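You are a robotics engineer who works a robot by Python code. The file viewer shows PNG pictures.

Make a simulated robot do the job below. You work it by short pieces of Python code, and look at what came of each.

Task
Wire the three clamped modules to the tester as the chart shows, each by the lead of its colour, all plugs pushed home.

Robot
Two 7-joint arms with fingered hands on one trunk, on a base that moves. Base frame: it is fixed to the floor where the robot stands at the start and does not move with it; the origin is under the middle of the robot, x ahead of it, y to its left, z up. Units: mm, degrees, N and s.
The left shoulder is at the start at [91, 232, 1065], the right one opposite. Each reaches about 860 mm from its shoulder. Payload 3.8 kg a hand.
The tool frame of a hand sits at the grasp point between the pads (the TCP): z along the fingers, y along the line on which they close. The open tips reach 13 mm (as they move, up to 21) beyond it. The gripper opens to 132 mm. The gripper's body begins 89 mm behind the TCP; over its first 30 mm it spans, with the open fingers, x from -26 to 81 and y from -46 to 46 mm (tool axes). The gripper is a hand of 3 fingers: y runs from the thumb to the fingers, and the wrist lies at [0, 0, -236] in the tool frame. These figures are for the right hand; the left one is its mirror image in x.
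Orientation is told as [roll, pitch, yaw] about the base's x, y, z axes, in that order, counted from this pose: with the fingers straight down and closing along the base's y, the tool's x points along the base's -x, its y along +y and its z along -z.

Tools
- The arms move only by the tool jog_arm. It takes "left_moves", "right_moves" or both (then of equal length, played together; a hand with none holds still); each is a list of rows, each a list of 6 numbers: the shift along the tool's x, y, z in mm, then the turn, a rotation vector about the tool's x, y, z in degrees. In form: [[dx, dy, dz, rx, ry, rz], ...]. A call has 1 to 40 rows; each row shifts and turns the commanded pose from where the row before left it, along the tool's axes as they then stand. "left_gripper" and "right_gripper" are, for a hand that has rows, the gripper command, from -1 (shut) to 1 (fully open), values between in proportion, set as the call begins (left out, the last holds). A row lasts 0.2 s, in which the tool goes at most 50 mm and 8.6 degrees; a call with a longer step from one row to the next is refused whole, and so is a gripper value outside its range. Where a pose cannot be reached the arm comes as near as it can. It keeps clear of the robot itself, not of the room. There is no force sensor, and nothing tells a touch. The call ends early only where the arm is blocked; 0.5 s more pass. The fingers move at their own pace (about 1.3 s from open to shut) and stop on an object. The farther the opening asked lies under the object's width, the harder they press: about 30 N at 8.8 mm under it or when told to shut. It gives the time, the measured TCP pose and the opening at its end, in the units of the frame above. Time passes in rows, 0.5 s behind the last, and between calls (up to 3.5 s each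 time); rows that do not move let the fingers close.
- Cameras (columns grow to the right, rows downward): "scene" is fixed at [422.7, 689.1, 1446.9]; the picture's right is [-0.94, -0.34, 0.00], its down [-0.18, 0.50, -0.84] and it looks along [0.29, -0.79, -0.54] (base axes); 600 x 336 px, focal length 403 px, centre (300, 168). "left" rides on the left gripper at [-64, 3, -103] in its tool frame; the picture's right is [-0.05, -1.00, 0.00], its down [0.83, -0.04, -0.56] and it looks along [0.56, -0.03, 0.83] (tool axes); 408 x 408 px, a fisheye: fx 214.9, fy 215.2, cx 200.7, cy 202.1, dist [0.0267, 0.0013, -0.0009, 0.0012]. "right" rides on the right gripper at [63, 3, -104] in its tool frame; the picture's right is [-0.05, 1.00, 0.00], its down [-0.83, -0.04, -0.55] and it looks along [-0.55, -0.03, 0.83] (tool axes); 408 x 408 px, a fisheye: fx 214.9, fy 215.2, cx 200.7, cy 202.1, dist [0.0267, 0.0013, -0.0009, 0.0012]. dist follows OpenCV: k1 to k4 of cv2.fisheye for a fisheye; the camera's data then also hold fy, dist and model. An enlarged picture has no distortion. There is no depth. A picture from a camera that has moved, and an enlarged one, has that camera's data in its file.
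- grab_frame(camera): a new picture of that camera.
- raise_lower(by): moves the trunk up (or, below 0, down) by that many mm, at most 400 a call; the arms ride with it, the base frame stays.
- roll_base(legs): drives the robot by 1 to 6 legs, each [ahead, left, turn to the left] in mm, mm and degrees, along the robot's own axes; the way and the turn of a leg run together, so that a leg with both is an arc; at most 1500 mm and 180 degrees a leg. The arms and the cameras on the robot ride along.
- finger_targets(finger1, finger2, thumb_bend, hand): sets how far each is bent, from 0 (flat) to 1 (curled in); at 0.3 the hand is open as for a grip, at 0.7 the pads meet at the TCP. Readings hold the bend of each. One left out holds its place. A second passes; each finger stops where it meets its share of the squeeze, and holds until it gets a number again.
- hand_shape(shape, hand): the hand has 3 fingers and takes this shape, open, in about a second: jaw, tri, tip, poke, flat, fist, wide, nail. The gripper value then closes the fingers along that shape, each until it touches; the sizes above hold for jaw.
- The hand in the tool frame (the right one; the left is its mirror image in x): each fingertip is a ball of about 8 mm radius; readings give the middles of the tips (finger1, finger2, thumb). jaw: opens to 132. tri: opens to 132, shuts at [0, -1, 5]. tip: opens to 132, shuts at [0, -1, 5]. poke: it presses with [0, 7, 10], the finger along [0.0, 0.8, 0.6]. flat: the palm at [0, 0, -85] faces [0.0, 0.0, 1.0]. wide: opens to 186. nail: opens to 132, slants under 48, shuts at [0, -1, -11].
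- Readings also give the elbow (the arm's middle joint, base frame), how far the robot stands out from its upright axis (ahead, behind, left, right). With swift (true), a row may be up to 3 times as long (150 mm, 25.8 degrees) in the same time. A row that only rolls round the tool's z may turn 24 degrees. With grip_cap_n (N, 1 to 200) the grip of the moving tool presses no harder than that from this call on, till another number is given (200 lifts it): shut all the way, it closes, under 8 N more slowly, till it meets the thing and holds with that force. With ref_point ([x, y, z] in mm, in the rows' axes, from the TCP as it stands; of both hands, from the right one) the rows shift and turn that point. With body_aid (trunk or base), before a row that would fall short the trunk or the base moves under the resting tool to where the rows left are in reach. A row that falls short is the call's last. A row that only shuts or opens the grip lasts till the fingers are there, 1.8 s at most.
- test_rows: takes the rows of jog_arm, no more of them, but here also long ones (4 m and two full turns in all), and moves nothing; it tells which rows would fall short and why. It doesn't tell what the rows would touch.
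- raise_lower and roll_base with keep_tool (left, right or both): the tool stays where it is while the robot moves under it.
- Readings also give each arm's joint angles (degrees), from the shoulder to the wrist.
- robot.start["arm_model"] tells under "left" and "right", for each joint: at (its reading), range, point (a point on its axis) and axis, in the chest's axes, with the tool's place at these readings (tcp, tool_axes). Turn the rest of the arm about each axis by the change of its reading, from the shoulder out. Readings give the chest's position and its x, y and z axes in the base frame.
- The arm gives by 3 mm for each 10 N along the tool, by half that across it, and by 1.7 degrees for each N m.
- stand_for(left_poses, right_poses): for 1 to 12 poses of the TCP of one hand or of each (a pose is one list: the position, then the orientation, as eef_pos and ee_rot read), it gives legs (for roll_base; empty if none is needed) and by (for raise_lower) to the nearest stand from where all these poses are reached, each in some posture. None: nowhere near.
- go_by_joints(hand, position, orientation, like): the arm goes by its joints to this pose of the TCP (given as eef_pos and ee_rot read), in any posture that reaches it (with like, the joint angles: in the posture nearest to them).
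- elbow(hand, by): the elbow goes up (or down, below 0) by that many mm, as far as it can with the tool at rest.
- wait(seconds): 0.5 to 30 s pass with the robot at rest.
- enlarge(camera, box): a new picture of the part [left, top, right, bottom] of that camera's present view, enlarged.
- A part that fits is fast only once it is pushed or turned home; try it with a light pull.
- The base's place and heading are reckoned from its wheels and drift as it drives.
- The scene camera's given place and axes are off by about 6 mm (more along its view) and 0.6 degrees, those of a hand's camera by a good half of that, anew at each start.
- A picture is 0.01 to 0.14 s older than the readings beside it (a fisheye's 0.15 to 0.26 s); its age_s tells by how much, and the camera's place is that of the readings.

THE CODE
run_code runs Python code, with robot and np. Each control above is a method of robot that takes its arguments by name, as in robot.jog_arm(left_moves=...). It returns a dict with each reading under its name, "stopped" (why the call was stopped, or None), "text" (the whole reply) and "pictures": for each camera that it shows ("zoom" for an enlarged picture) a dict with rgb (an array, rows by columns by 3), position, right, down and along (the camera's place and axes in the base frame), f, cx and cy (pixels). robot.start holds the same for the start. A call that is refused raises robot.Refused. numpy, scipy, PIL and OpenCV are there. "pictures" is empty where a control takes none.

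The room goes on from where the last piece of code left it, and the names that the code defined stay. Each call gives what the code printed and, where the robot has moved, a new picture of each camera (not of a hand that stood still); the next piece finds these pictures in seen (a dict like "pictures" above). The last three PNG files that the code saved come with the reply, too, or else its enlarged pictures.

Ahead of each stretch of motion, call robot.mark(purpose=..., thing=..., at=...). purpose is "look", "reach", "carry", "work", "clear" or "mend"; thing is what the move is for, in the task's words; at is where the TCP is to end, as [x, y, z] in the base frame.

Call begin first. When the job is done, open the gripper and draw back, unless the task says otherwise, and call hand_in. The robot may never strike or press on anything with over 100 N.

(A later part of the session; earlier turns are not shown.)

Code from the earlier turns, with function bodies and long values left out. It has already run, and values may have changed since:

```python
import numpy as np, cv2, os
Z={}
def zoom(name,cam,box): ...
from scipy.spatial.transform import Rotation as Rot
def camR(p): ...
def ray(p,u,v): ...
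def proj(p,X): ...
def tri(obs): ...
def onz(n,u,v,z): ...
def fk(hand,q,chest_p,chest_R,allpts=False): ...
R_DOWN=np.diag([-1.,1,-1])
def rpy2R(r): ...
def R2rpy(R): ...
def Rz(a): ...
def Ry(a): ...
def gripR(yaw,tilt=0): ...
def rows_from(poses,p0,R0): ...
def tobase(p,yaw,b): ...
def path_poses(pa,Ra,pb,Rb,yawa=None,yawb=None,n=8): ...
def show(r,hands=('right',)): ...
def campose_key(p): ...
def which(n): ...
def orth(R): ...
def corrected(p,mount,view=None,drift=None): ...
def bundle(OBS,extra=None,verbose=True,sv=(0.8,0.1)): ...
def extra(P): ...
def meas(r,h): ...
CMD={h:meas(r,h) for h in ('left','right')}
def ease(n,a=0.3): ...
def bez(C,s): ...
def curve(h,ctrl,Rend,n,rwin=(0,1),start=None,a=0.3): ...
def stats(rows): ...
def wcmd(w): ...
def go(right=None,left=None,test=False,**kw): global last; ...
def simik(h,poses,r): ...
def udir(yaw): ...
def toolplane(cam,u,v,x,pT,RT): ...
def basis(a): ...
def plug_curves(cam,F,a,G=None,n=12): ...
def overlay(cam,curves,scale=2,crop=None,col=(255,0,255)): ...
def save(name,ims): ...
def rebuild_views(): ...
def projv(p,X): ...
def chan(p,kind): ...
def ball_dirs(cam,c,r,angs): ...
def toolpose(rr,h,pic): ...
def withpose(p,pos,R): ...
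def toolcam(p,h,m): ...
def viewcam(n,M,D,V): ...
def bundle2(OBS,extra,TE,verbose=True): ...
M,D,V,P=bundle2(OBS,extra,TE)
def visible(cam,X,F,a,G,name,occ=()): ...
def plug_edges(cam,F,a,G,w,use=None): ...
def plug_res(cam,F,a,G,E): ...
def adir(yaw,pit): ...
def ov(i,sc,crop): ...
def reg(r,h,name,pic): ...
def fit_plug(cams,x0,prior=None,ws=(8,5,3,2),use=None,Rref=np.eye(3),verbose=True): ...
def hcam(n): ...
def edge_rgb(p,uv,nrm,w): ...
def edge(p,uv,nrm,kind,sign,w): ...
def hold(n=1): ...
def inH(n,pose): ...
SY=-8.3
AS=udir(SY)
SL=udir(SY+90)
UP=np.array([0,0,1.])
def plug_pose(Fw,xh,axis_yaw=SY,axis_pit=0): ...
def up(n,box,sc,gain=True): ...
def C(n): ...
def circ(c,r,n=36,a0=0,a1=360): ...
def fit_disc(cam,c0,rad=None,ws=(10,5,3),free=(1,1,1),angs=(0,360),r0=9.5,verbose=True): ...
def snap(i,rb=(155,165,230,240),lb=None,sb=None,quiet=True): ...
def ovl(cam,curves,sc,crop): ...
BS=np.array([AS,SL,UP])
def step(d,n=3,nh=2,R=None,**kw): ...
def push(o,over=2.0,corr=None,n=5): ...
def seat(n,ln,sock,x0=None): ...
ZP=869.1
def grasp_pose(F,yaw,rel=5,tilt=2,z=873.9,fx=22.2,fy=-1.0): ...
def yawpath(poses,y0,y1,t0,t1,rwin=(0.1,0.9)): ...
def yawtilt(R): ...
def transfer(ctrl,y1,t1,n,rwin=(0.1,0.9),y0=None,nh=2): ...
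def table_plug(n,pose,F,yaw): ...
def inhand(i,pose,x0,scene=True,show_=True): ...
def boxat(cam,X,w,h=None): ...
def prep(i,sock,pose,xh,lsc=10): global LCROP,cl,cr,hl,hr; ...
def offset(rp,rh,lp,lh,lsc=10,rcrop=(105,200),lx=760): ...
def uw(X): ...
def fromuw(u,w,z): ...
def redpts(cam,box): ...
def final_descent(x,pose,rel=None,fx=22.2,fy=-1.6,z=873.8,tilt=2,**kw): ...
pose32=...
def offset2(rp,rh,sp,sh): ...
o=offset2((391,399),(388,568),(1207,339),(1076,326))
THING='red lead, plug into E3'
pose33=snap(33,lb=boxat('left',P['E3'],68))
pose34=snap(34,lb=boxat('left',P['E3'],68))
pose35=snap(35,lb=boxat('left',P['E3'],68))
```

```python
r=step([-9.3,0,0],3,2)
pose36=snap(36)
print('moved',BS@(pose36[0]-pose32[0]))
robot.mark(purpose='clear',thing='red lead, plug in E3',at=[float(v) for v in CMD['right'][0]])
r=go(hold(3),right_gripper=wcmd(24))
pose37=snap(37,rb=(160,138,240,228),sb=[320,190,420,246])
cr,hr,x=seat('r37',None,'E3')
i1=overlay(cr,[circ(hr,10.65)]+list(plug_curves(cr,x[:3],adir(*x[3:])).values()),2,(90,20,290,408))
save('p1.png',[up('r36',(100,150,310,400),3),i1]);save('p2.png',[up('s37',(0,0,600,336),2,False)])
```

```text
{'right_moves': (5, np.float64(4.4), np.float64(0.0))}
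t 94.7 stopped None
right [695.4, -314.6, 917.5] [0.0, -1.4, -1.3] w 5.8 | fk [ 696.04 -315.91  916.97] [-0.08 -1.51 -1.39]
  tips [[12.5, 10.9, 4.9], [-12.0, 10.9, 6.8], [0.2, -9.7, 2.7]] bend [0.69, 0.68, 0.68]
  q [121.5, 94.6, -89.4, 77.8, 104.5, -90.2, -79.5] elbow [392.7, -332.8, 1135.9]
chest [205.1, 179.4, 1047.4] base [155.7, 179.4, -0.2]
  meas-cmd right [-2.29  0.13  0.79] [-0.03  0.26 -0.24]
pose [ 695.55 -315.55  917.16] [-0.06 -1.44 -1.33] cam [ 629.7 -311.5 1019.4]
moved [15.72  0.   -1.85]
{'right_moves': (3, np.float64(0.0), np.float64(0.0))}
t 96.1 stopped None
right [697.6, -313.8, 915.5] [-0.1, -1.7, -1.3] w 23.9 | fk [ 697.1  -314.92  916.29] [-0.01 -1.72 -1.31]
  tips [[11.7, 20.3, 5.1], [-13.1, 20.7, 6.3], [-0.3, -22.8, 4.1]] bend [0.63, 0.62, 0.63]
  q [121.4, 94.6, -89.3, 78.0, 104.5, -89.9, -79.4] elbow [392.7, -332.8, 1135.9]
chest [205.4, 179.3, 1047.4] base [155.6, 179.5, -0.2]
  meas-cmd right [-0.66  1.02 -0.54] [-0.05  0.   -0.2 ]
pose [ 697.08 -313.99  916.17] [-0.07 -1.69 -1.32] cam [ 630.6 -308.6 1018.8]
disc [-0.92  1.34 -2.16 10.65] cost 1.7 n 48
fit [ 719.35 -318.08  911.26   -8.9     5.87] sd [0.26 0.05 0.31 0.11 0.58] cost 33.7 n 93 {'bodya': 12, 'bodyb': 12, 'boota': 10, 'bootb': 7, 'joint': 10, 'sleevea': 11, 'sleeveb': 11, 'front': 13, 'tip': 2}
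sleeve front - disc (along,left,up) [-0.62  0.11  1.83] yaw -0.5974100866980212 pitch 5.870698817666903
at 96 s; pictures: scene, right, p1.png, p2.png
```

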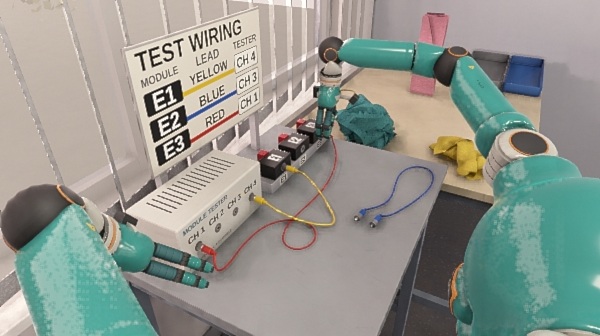

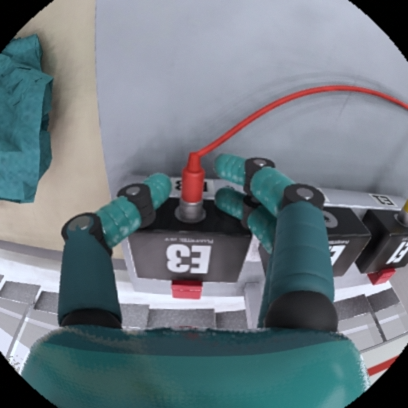

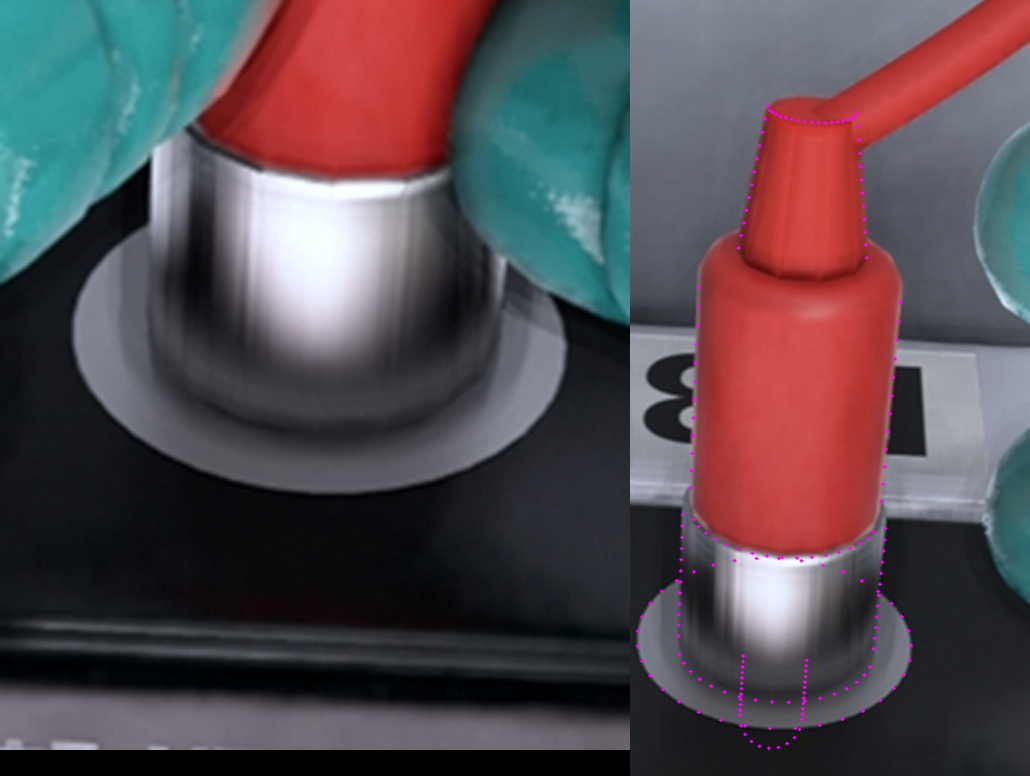

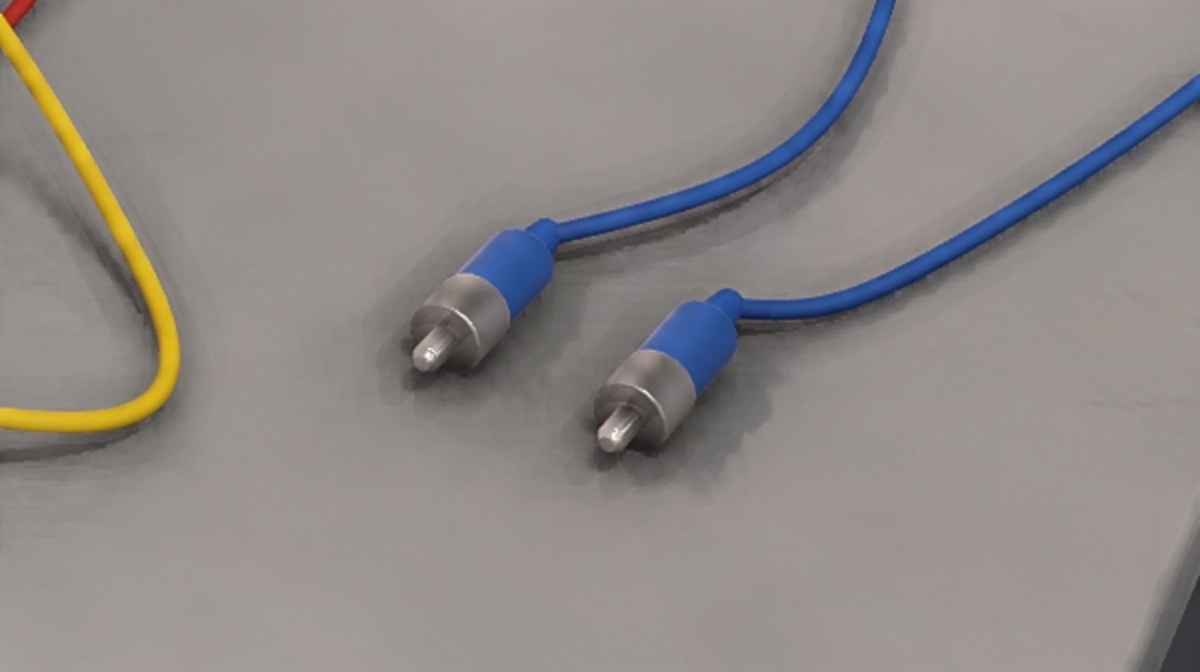

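```python
c=C('s37')
xBB=fit_plug([c],[538.5,-25.3,ZP,72.6,0],prior=[3,3,.02,3,.5],ws=(4,3,2));xBA=fit_plug([c],[501.2,-14.5,ZP,73.2,0],prior=[3,3,.02,3,.5],ws=(4,3,2))
xBB[:2]=[538.35,-25.25];xBB[3]=72.7
pg,Rg=grasp_pose(xBB[:3],xBB[3],rel=4,fy=0.3);print(pg)
p,R=CMD['right']
pr=transfer([p+[-4,0,75],p+[-70,60,70],pg+[10,-30,110],pg+[0,0,80],pg+[0,0,20]],xBB[3]+4,2,20,(0.1,0.85))
print(np.array([q for q,_ in pr])[:5]);t=go(pr+[(pg,Rg)],test=True)
if 'every row' in t['text']:
    robot.mark(purpose='reach',thing='blue lead, first plug',at=[float(v) for v in pg])
    r=go(pr)
    pose38=snap(38,rb=(155,130,245,220),lb=boxat('left',P['E3'],68),sb=boxat('scene',P['E3'],100,56))
    x,im=table_plug('r38',pose38,xBB[:3],xBB[3])
    save('q1.png',[im]);save('q2.png',[up('l38',(120,150,250,250),7),up('s38',(265,125,405,235),7)])
```

```text
fit [538.45 -25.12 869.1   72.71  -0.07] sd [0.07 0.11 0.02 0.36 0.41] cost 20.2 n 105 {'bodya': 10, 'bodyb': 10, 'boota': 5, 'bootb': 5, 'joint': 13, 'sleevea': 9, 'sleeveb': 12, 'front': 16, 'pina': 12, 'tip': 8}
fit [501.12 -14.24 869.1   73.8   -0.58] sd [0.07 0.11 0.02 0.34 0.57] cost 14.4 n 113 {'bodya': 10, 'bodyb': 10, 'boota': 5, 'bootb': 5, 'joint': 13, 'sleevea': 11, 'sleeveb': 12, 'front': 16, 'pina': 12, 'pinb': 6, 'tip': 8}
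[533.47 -47.2  873.9 ]
[[ 697.67 -315.29  920.95]
 [ 696.2  -314.36  930.4 ]
 [ 691.9  -310.57  943.48]
 [ 683.17 -301.29  956.63]
 [ 670.93 -286.44  966.49]]
{'right_moves': (23, np.float64(25.3), np.float64(5.8))}
every row is in reach
right fingertips at the last pose, as now bent (base frame): [[511.0, -54.0, 869.0], [515.0, -30.0, 868.0], [554.0, -52.0, 870.0]]
{'right_moves': (22, np.float64(25.3), np.float64(5.8))}
t 100.6 stopped None
right [531.0, -46.7, 893.5] [-0.1, -2.1, 76.8] w 23.9 | fk [531.6  -47.8  893.09] [-0.09 -2.08 76.83]
  tips [[11.7, 20.3, 5.1], [-13.1, 20.7, 6.3], [0.3, -21.2, 4.1]] bend [0.63, 0.62, 0.63]
  q [126.0, 92.4, -82.9, 136.1, 107.4, -82.4, -96.8] elbow [402.2, -328.1, 1150.1]
chest [205.4, 179.3, 1047.4] base [155.6, 179.5, -0.2]
  meas-cmd right [-2.17 -0.05 -0.6 ] [ 0.07 -0.11  0.11]
pose [531.49 -47.62 893.12] [-0.1  -2.08 76.77] cam [ 513.5 -112.6  994.4]
fit [537.23 -26.41 869.09  73.84   0.28] sd [0.05 0.1  0.02 0.11 0.47] cost 31.5 n 109 {'bodya': 12, 'bodyb': 12, 'boota': 10, 'bootb': 8, 'joint': 17, 'sleevea': 11, 'sleeveb': 12, 'front': 12, 'pina': 3, 'pinb': 3, 'tip': 4}
in H [ 21.07  -0.69 -24.81] rel yaw -2.9280801277784008
at 101 s; pictures: scene, right, q1.png, q2.png
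```

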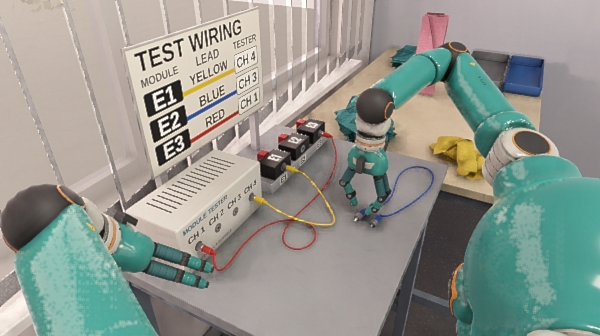

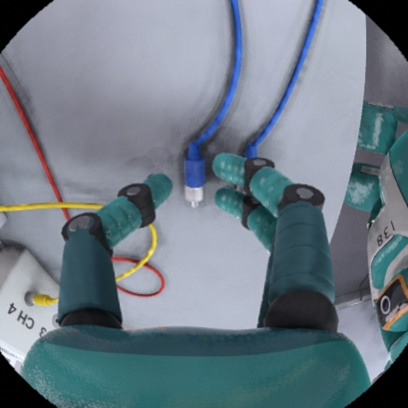

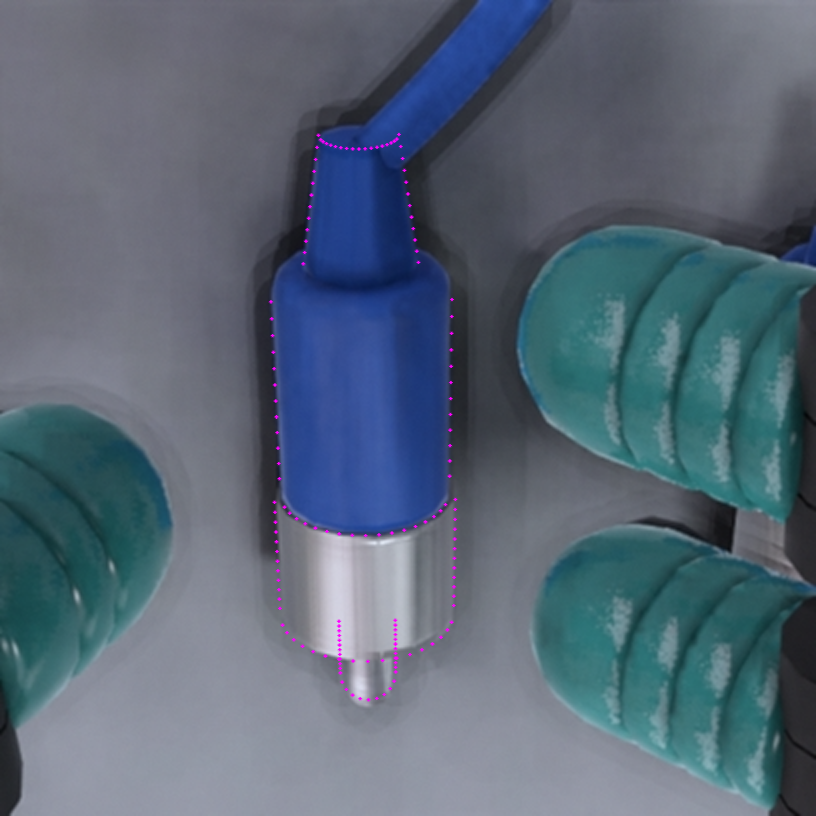

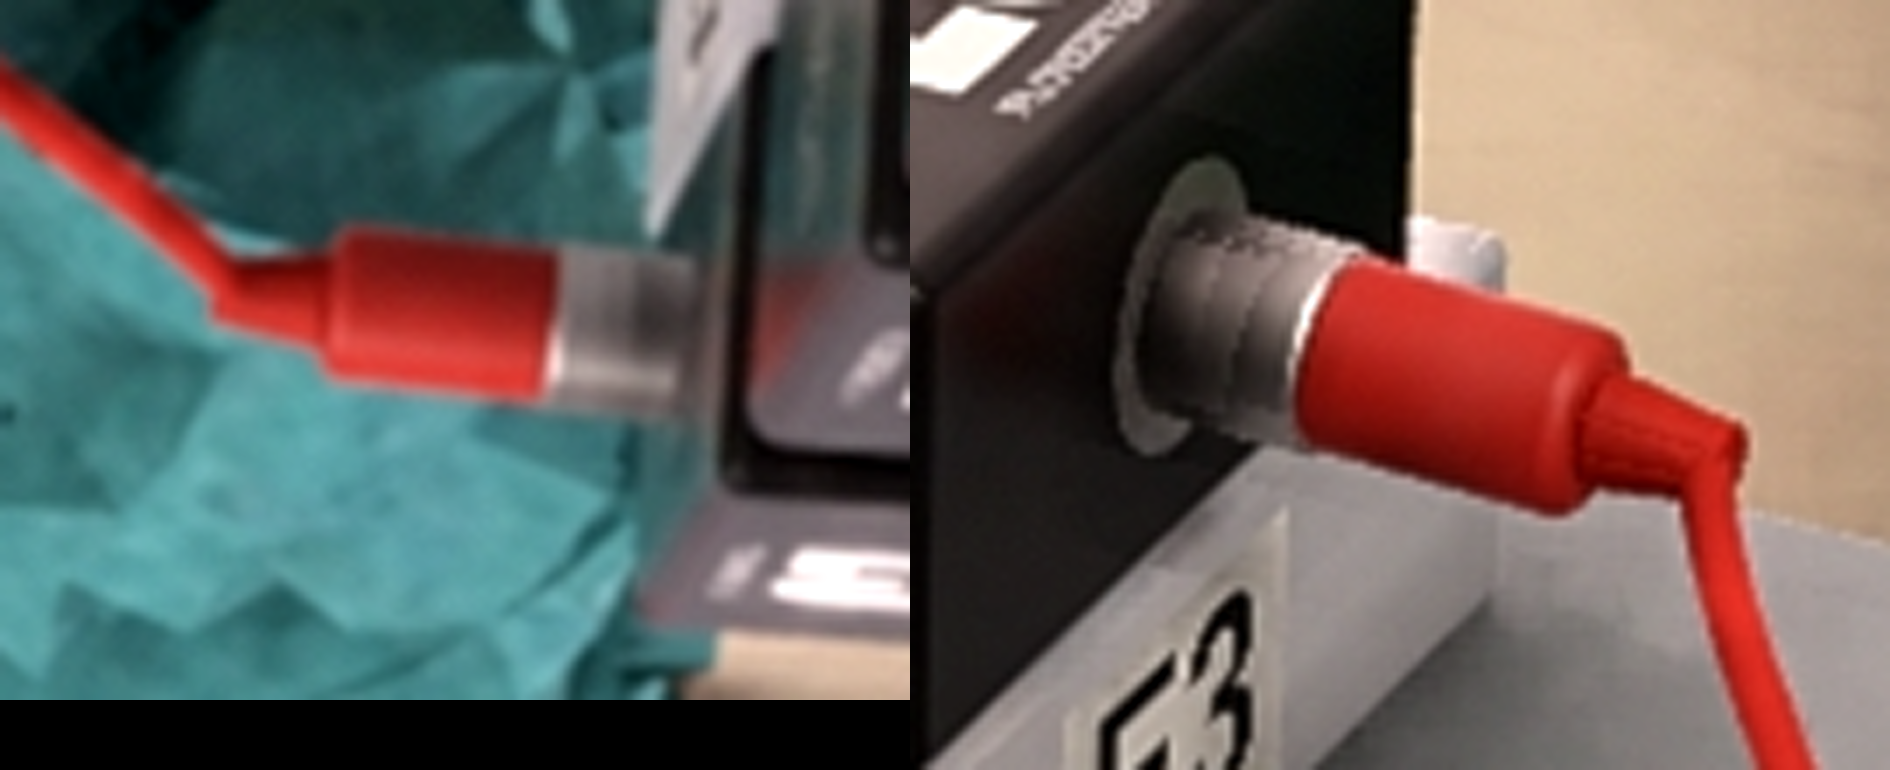

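```python
def seat_scene(sock,ang=(0,360)):
    n='s_'+sock;Z[n]=robot.enlarge(camera='scene',box=boxat('scene',P[sock],100,56))['pictures']['zoom'];c=C(n)
    if sock not in HOLE:
        c0=C('s_e' if sock[0]=='E' else 's_ch0');HOLE[sock]=fit_disc(c0,P[sock],10.65,ws=(3,2),free=(1,0,1))[0]
    h=HOLE[sock]
    x=fit_plug([c],list(h)+[SY,1],prior=[3,.15,.3,.7,5],ws=(5,3,2),use=['bodya','bodyb','boota','bootb','joint'],verbose=False)
    print(sock,'sleeve front - hole',BS@(x[:3]-h),'yaw',round(x[3]-SY,1),'pitch',round(x[4],1))
    u,v=projv(c,h)[0];return ovl(c,[circ(h,10.65)]+[w for k,w in plug_curves(c,x[:3],adir(*x[3:])).items() if k[:3] not in('pin','tip')],4,(int(u)-30,int(v)-45,int(u)+130,int(v)+85))
HOLE={}
Z['s_ch0']=Z['s_ch']
for k,(n_,u,v) in dict(CH4=('s_ch',457,12),CH3=('s_ch',363,99),CH1=('s_ch',142,304)).items():
    c0=C(n_);HOLE[k]=fit_disc(c0,P[k],10.65,ws=(3,2),free=(1,0,1))[0]
ims=[seat_scene(k) for k in['E1','E3','CH4','CH1']]
save('r1.png',[np.vstack(ims[:2]),np.vstack(ims[2:])])
```

```text
disc [-0.31 -0.    0.29 10.65] cost 1.7 n 30
disc [-0.03 -0.   -0.19 10.65] cost 13.3 n 48
disc [ 0.09 -0.   -0.88 10.65] cost 7.8 n 41
disc [ 0.02 -0.   -0.08 10.65] cost 5.2 n 48
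E1 sleeve front - hole [0.21 0.01 0.09] yaw -0.3 pitch 1.2
disc [-0.   -0.   -0.31 10.65] cost 4.4 n 48
E3 sleeve front - hole [-0.09 -0.01 -0.08] yaw -0.1 pitch 2.9
CH4 sleeve front - hole [ 0.34  0.08 -0.38] yaw -0.1 pitch 3.0
CH1 sleeve front - hole [ 0.51  0.06 -0.02] yaw -0.3 pitch 3.6
at 101 s; pictures: r1.png
```

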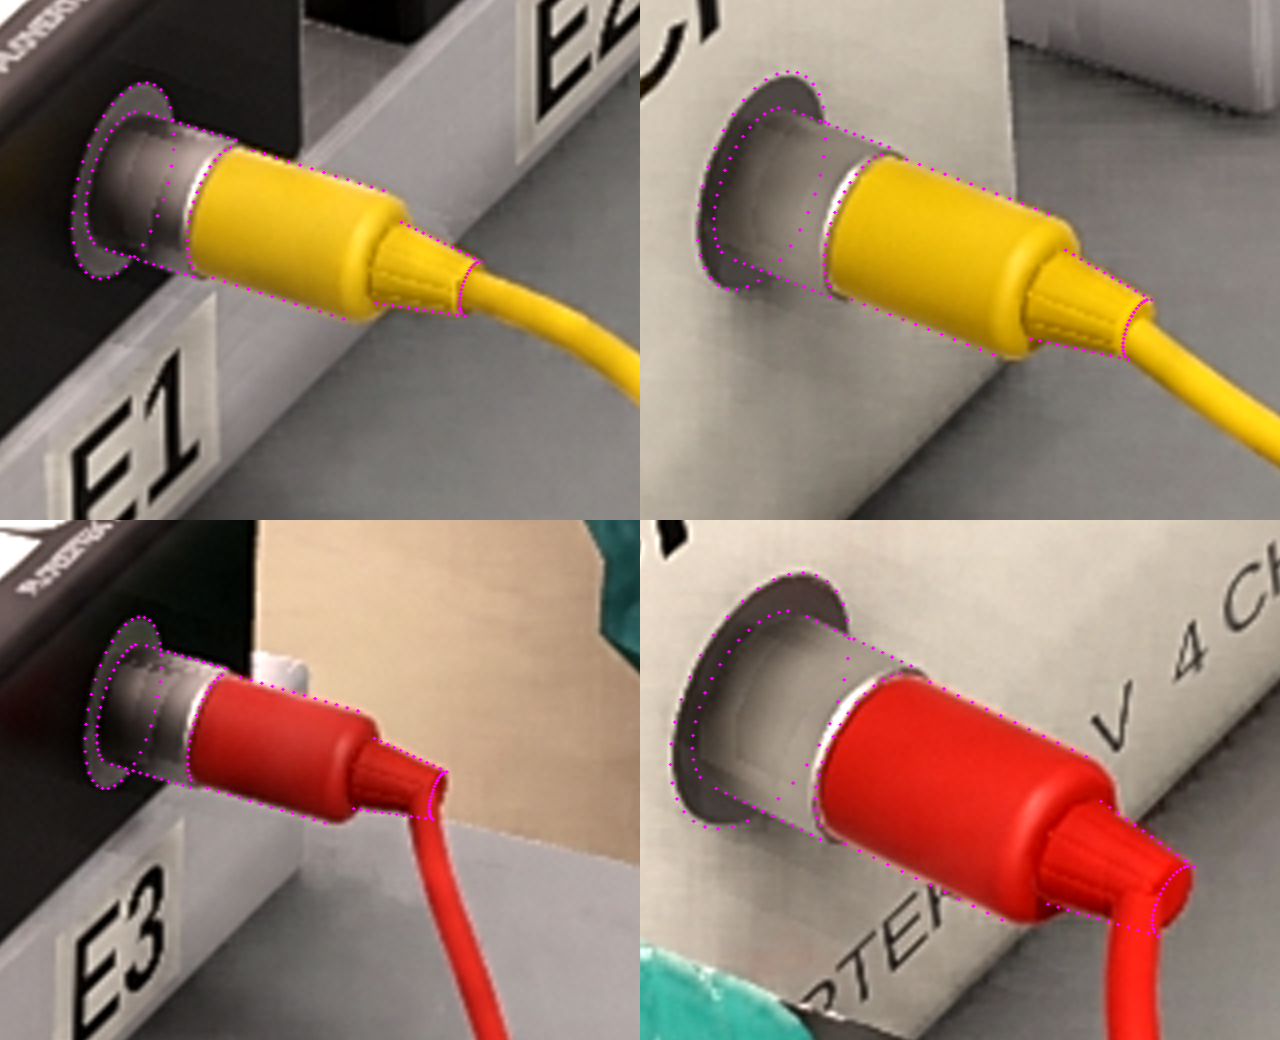

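```python
def final_descent(x,pose,rel=None,fx=22.2,fy=-1.6,z=873.8,tilt=2,n=3,**kw):
    y0,t0=yawtilt(pose[1]);yc,tc=yawtilt(CMD['right'][1])
    relnow=(y0-x[3]+180)%360-180;rel=relnow if rel is None else rel
    pg,Rg=grasp_pose(x[:3],x[3],rel,tilt,z,fx,fy);d=pg-pose[0];print('shift',d,'turn',rel-relnow)
    p,R=CMD['right'];Rn=gripR(yc+rel-relnow,tilt)
    pr=curve('right',[p+[d[0],d[1],d[2]*.3],p+d],Rn,n,rwin=(0,.8),a=0.45)
    go(pr,**kw)
    return go(hold(5),right_gripper=-1)
x=fit_plug([C('r38')],list(x),prior=[4,4,.02,5,.7],ws=(3,2))
r=final_descent(x,pose38,rel=4,fy=0.4,z=874.0,n=5)
pose39=snap(39,rb=(155,150,230,225),sb=[320,190,420,246])
xh=inhand(39,pose39,[22.5,-2,-6.3,-6,-2],scene=False,show_=False)
cams=[hcam('r39'),inH('s39',pose39)]
save('s1.png',[overlay(c,list(plug_curves(c,xh[:3],adir(*xh[3:])).values()),2) for c in cams])
```

```text
fit [537.24 -26.39 869.09  73.84   0.42] sd [0.05 0.09 0.02 0.11 0.45] cost 29.6 n 108 {'bodya': 12, 'bodyb': 12, 'boota': 10, 'bootb': 8, 'joint': 17, 'sleevea': 11, 'sleeveb': 12, 'front': 12, 'pina': 3, 'pinb': 2, 'tip': 4}
shift [  1.41  -0.82 -19.12] turn 1.069328026551176
{'right_moves': (5, np.float64(5.5), np.float64(0.3))}
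t 102.0 stopped None
right [534.0, -47.7, 875.0] [-0.2, -1.9, 77.7] w 23.9 | fk [533.82 -48.63 874.17] [-0.04 -2.   77.68]
  tips [[11.7, 20.3, 5.1], [-13.1, 20.7, 6.3], [0.3, -21.2, 4.1]] bend [0.63, 0.62, 0.63]
  q [123.3, 91.8, -83.9, 136.4, 104.3, -80.4, -97.4] elbow [408.3, -325.6, 1143.5]
chest [205.3, 179.3, 1047.4] base [155.6, 179.4, -0.2]
  meas-cmd right [-0.97 -0.14 -0.19] [-0.07 -0.11 -0.08]
{'right_moves': (5, np.float64(0.0), np.float64(0.0))}
t 104.0 stopped None
right [534.1, -47.6, 874.8] [-0.2, -1.9, 77.8] w 8.2 | fk [533.92 -48.63 874.13] [-0.03 -2.   77.68]
  tips [[11.7, 10.5, 5.5], [-11.9, 10.9, 5.2], [0.1, -11.4, 3.2]] bend [0.69, 0.68, 0.67]
  q [123.3, 91.8, -83.9, 136.4, 104.3, -80.4, -97.4] elbow [408.3, -325.6, 1143.5]
chest [205.4, 179.3, 1047.4] base [155.6, 179.5, -0.2]
  meas-cmd right [-0.87 -0.09 -0.31] [-0.07 -0.1  -0.03]
pose [533.72 -47.96 874.46] [-0.11 -1.97 77.74] cam [ 515.9 -112.   976.2]
fit [22.67 -2.85 -7.78 -7.54 -5.01] sd [0.3  0.06 0.37 0.12 0.66] cost 7.1 n 41 {'bodyb': 5, 'boota': 9, 'joint': 1, 'sleevea': 8, 'sleeveb': 3, 'front': 6, 'tip': 4}
at 105 s; pictures: scene, right
```

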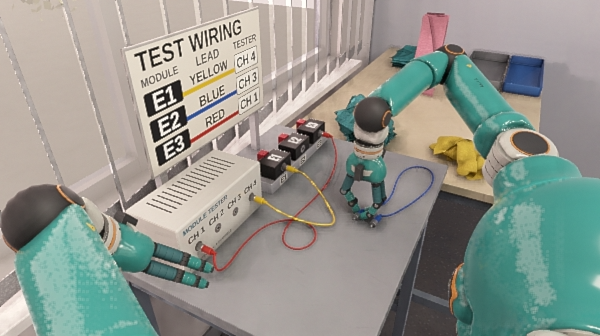

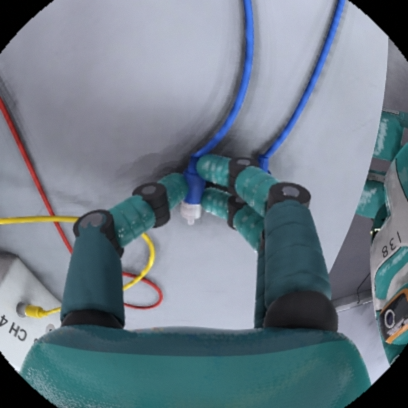

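View /workdir/runs/start0/s1.png

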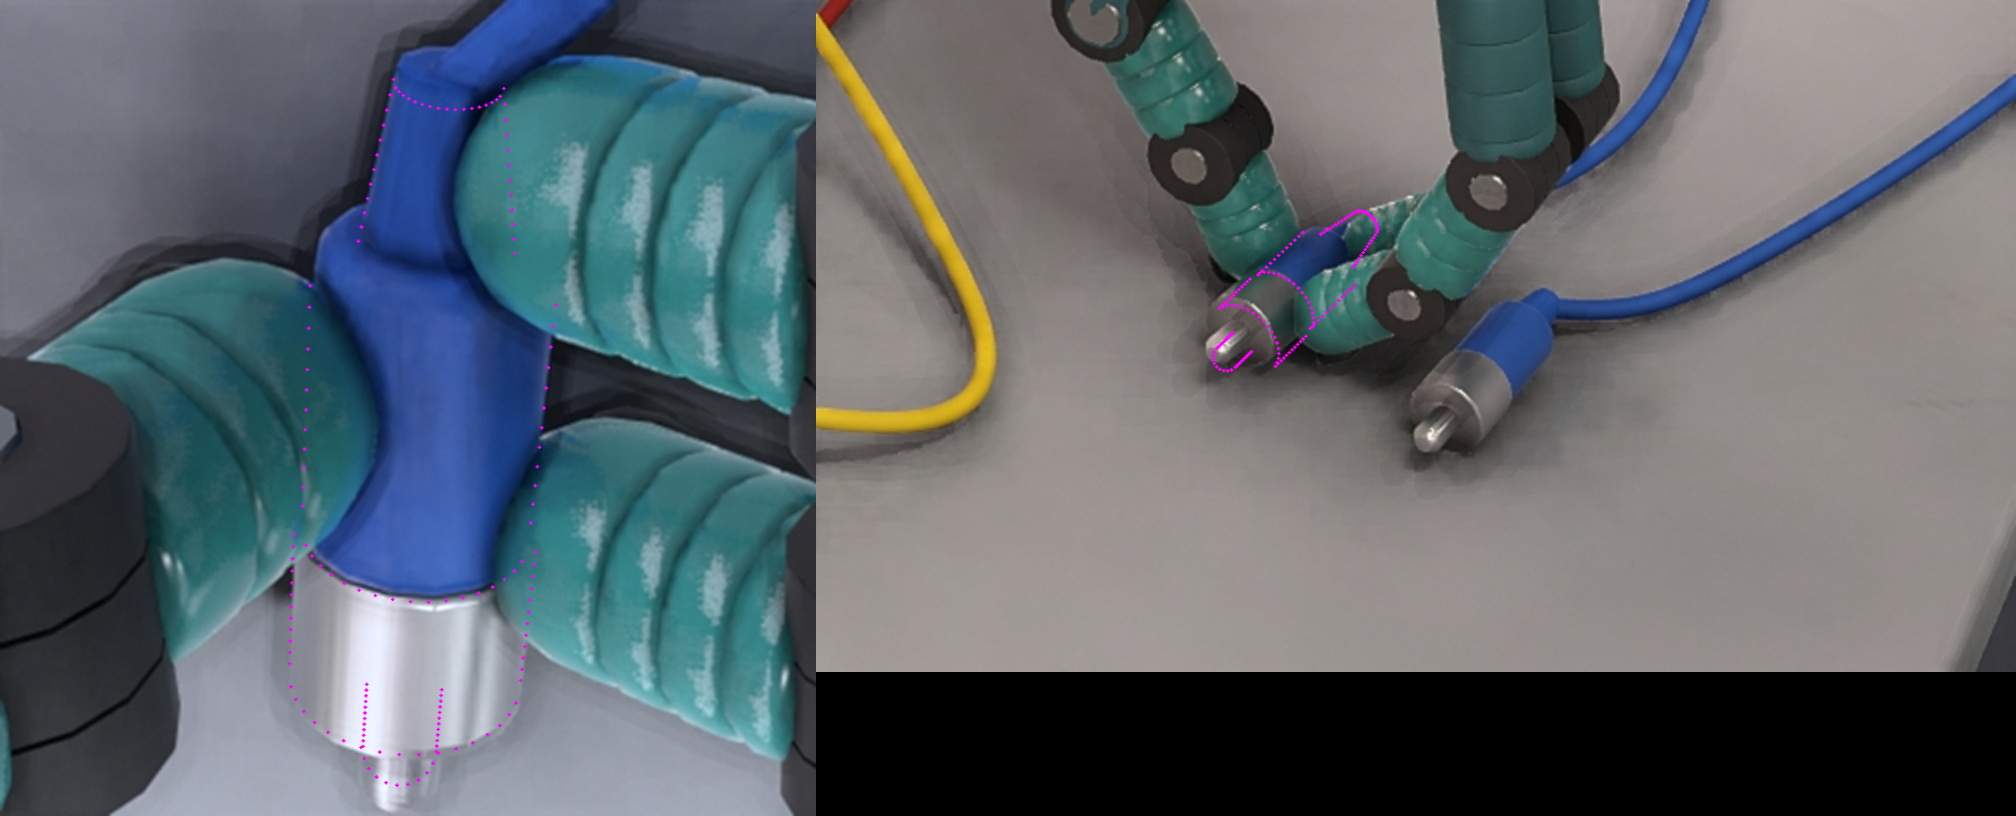

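```python
xh=np.array([22.6,-2.7,-6.8,-7.0,-1.5])
pe,Re=plug_pose(P['E2']-15.3*AS+0.6*SL-[0,0,0.6],xh);print(pe,R2rpy(Re))
p,R=CMD['right'];ye,te=yawtilt(Re)
pr=transfer([p+[0,0,75],p+[25,-90,75],pe-90*AS+[0,0,10],pe-45*AS,pe],ye,te,20,(0.1,0.85))
t=go(pr,test=True)
if 'every row' in t['text']:
    robot.mark(purpose='carry',thing='blue lead, first plug to E2',at=[float(v) for v in pe])
    r=go(pr)
    pose40=snap(40,lb=boxat('left',P['E2'],68),sb=boxat('scene',P['E2'],100,56))
    ims,x,Fw,aw=prep(40,'E2',pose40,xh)
    save('t1.png',ims);u,v=projv(C('s40'),P['E2'])[0];SCROP=(int(u)-40,int(v)-40,int(u)+60,int(v)+60);print(SCROP)
    save('t2.png',[up('l40',LCROP,10),up('s40',SCROP,8)])
```

```text
[ 698.09 -209.42  917.18] [ 0.   -1.51 -1.3 ]
{'right_moves': (22, np.float64(18.2), np.float64(5.9))}
every row is in reach
right fingertips at the last pose, as now bent (base frame): [[686.0, -198.0, 912.0], [710.0, -198.0, 913.0], [697.0, -220.0, 914.0]]
{'right_moves': (22, np.float64(18.2), np.float64(5.9))}
t 113.2 stopped None
right [698.2, -208.1, 917.3] [-0.1, -1.5, -1.2] w 8.3 | fk [ 697.09 -209.61  917.69] [ 0.06 -1.54 -1.23]
  tips [[11.7, 10.5, 5.5], [-11.9, 10.9, 5.2], [0.1, -11.4, 3.2]] bend [0.69, 0.68, 0.67]
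  q [124.7, 90.2, -88.8, 91.2, 104.9, -89.2, -61.5] elbow [416.0, -318.8, 1142.3]
chest [205.5, 179.4, 1047.3] base [155.6, 179.5, -0.2]
  meas-cmd right [-0.43  0.57  0.31] [-0.02 -0.01  0.09]
pose [ 697.2  -208.93  917.37] [-0.01 -1.53 -1.18] cam [ 630.6 -204.7 1019.4]
disc [-0.19  1.23 -2.39 10.65] cost 6.9 n 45
disc in right picture [[199.21 342.22]]
fit [23.33 -2.77 -6.83 -7.64  0.89] sd [0.12 0.05 0.1  0.14 0.47] cost 12.4 n 51 {'bodya': 1, 'bodyb': 5, 'boota': 3, 'joint': 6, 'sleevea': 8, 'sleeveb': 3, 'front': 17, 'pinb': 1, 'tip': 2}
one-view offset of pin centre [-8.78 -0.26  2.25] axis yaw err -0.5326690705621839 pitch 2.4134567510110925
left crop (160, 160, 235, 240) socket [[210.67 195.85]] pin [[194.53 194.09]]
(265, 131, 365, 231)
at 113 s; pictures: scene, right, t1.png, t2.png
```

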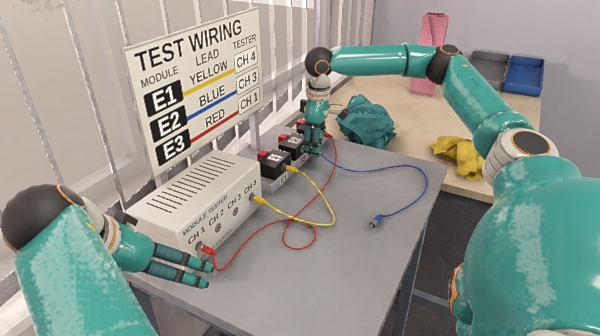

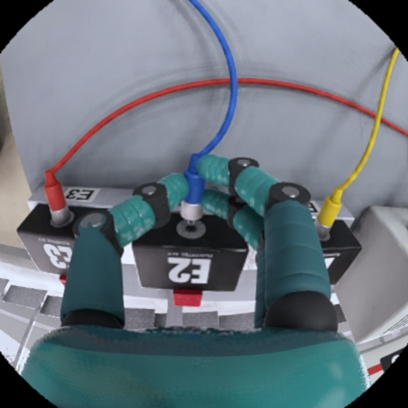

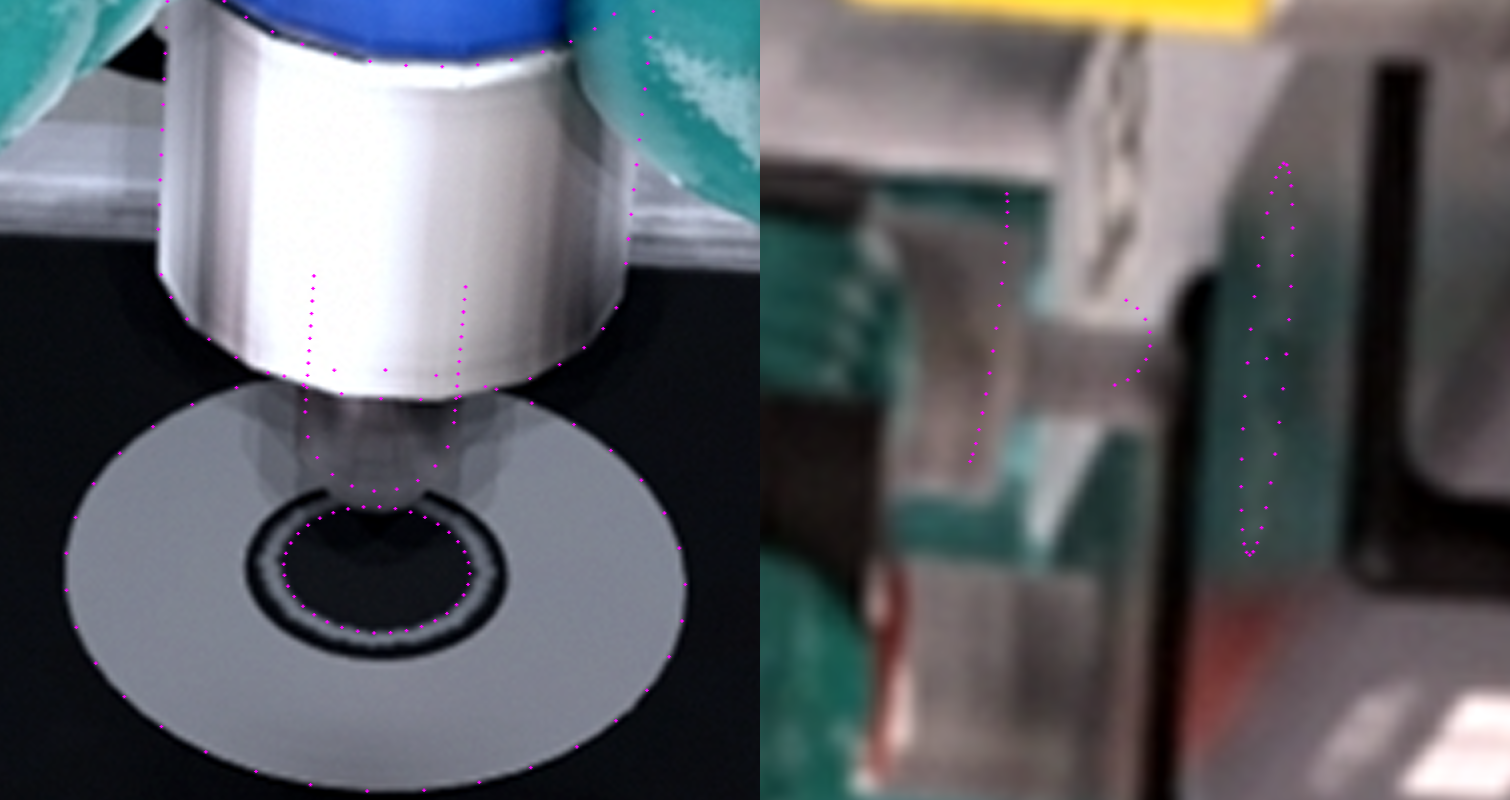

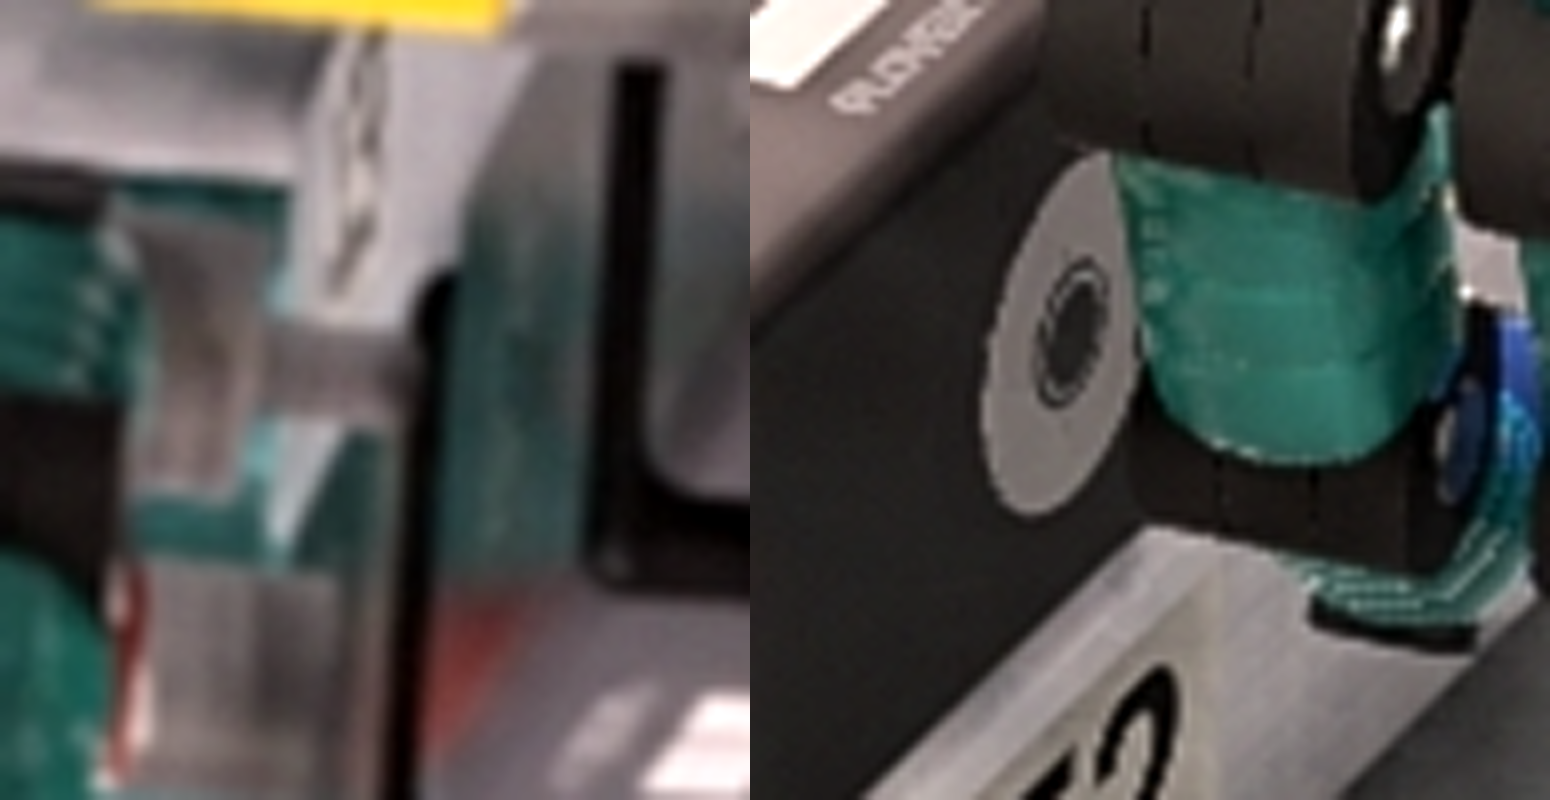

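```python
o=offset((376,433),(377,573),(1135,372),(1268,368))
def push2(o,corr,dpit,dyaw,pinH,over=6.5,n=7):
    p,R=CMD['right'];L=-o[0]+6.55+over;pin=p+R@R_DOWN@pinH;pr=[]
    for i in range(n):
        k=min(1,(i+1)/1.5);Rk=Rot.from_rotvec(np.radians(k*(dyaw*UP-dpit*SL))).as_matrix()@R
        pr.append((pin+(np.array([L*(i+1)/n,0,0])+k*np.array(corr,float))@BS-Rk@R_DOWN@pinH,Rk))
    pr+=[pr[-1]]*2
    robot.mark(purpose='work',thing=THING,at=[float(v) for v in pr[-1][0]]);return go(pr)
THING='blue lead, plug into E2'
r=push2(o,[0,-o[1],-0.6],-2.3,0.4,x[:3]+6.55*adir(*x[3:]),over=7.0)
pose41=snap(41,lb=boxat('left',P['E2'],68))
print('moved',BS@(pose41[0]-pose40[0]))
save('u2.png',[up('r41',(100,150,310,400),3),up('l41',LCROP,10)])
```

```text
offset [-7.11 -0.34  0.8 ] [0.9, 0.9] [1.1, 1.1]
{'right_moves': (9, np.float64(3.1), np.float64(1.6))}
t 115.1 stopped None
right [713.0, -210.4, 917.8] [0.3, 1.3, -0.5] w 8.2 | fk [ 712.94 -211.42  918.81] [ 0.4   1.2  -0.52]
  tips [[11.7, 10.5, 5.5], [-11.9, 10.9, 5.2], [-0.2, -10.1, 2.3]] bend [0.69, 0.68, 0.68]
  q [123.9, 85.7, -88.5, 83.1, 106.1, -92.1, -65.8] elbow [434.9, -304.3, 1139.1]
chest [205.0, 180.5, 1048.1] base [155.5, 179.5, -0.2]
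  meas-cmd right [-5.84  1.4   0.51] [0.07 0.48 0.4 ]
pose [ 712.62 -211.36  918.21] [ 0.33  1.24 -0.52] cam [ 651.2 -209.3 1023.4]
moved [15.6  -0.18  0.84]
at 115 s; pictures: scene, right, u2.png
```

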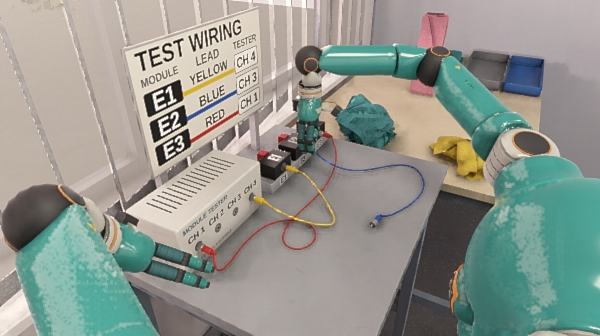

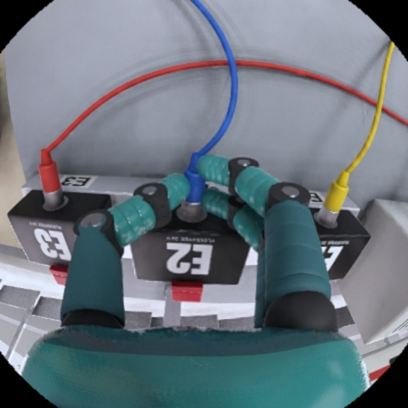

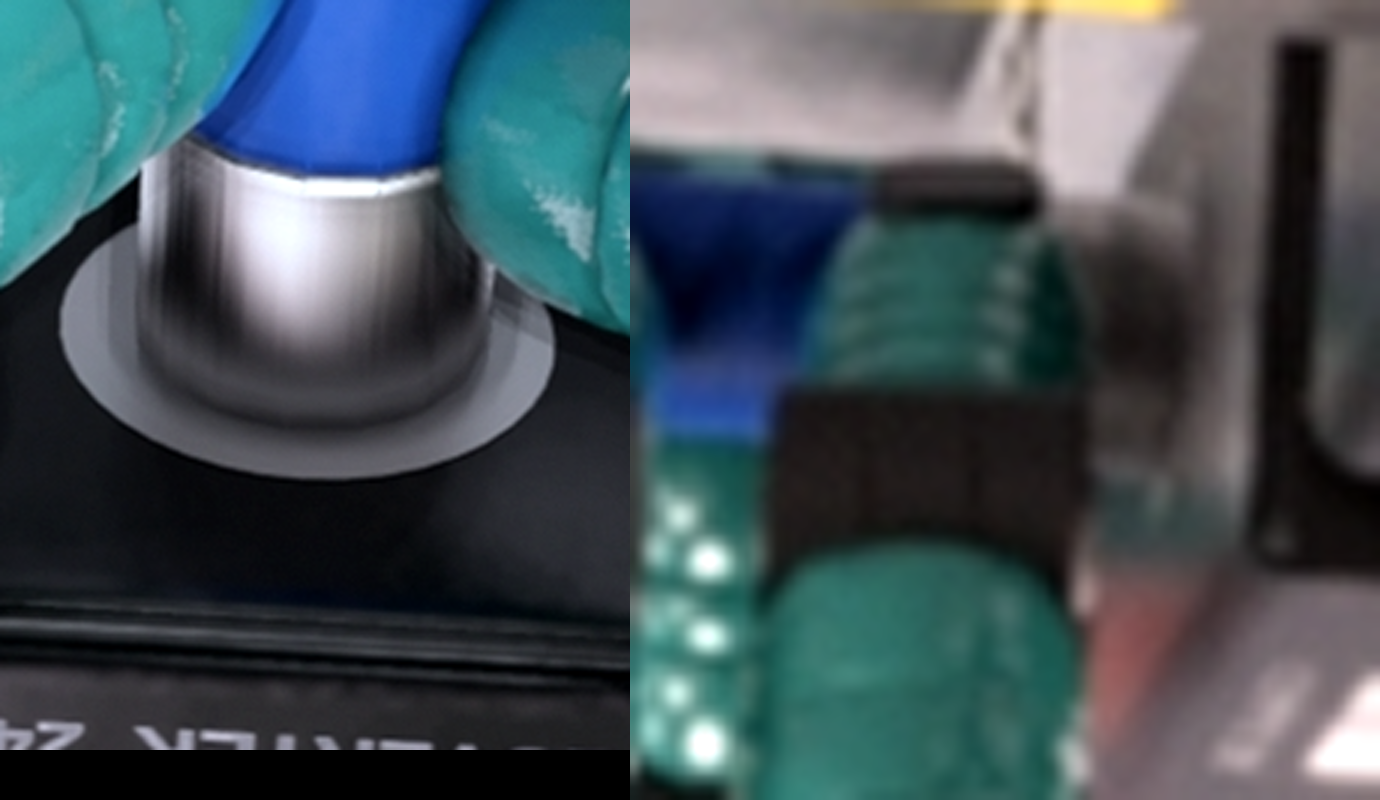

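```python
r=step([-7.3,0,0],3,2)
pose42=snap(42)
print('moved',BS@(pose42[0]-pose40[0]))
save('v1.png',[up('r41',(100,150,310,400),3),up('r42',(100,150,310,400),3)])
```

```text
{'right_moves': (5, np.float64(3.4), np.float64(0.0))}
t 116.2 stopped None
right [711.2, -211.3, 918.0] [0.4, 0.5, -0.6] w 8.1 | fk [ 712.79 -212.15  918.12] [ 0.36  0.46 -0.68]
  tips [[12.2, 9.2, 4.9], [-11.9, 10.9, 5.2], [-0.2, -10.1, 2.3]] bend [0.69, 0.68, 0.68]
  q [123.8, 86.6, -88.2, 84.6, 105.7, -91.4, -65.0] elbow [432.8, -309.0, 1138.7]
chest [206.7, 179.6, 1047.9] base [155.7, 179.4, -0.2]
  meas-cmd right [ 0.4  -0.45  0.27] [ 0.09 -0.29  0.26]
pose [ 711.28 -211.82  918.15] [ 0.36  0.5  -0.63] cam [ 647.8 -209.  1022.9]
moved [14.35 -0.83  0.78]
at 116 s; pictures: scene, v1.png
```

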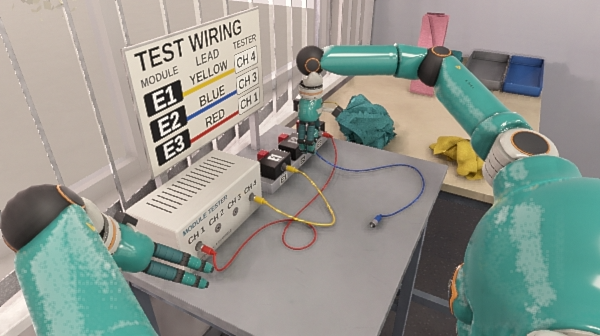

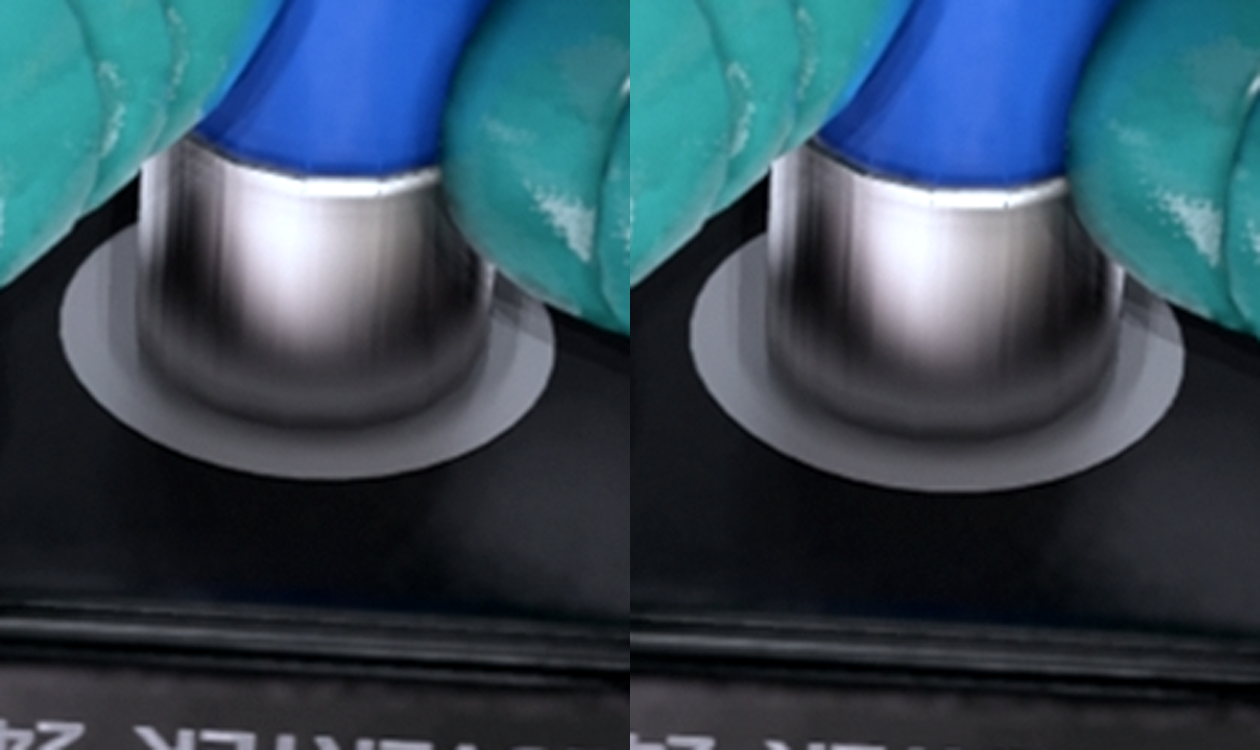

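```python
robot.mark(purpose='clear',thing='blue lead, plug in E2',at=[float(v) for v in CMD['right'][0]])
r=go(hold(3),right_gripper=wcmd(26))
pose43=snap(43,rb=(160,138,240,228),sb=[335,190,435,246])
c=C('s43');print(projv(c,xBA[:3]))
xBA2=fit_plug([c],list(xBA),prior=[8,8,.02,10,.5],ws=(20,14,8,5,3,2))
save('w1.png',[overlay(c,plug_curves(c,xBA2[:3],adir(*xBA2[3:])).values(),2)])
```

```text
{'right_moves': (3, np.float64(0.0), np.float64(0.0))}
t 117.6 stopped None
right [711.8, -209.8, 916.4] [0.3, 0.6, -0.7] w 27.7 | fk [ 712.89 -212.47  917.37] [ 0.36  0.47 -0.82]
  tips [[12.5, 22.0, 5.1], [-12.2, 21.1, 5.6], [0.1, -23.0, 4.4]] bend [0.62, 0.62, 0.61]
  q [123.8, 86.6, -88.3, 84.6, 105.7, -91.3, -64.9] elbow [432.8, -309.0, 1138.7]
chest [206.8, 179.5, 1047.9] base [155.6, 179.5, -0.2]
  meas-cmd right [ 0.75  0.13 -0.89] [ 0.04 -0.24  0.15]
pose [ 711.98 -211.58  917.09] [ 0.3   0.55 -0.74] cam [ 649.3 -209.2 1022.1]
[[224.41 209.08]]
fit [501.12 -14.29 869.1   73.21  -0.92] sd [0.07 0.11 0.02 0.36 0.49] cost 21.4 n 110 {'bodya': 10, 'bodyb': 10, 'boota': 5, 'bootb': 3, 'joint': 13, 'sleevea': 11, 'sleeveb': 12, 'front': 16, 'pina': 12, 'pinb': 5, 'tip': 8}
at 118 s; pictures: scene, right, w1.png
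```

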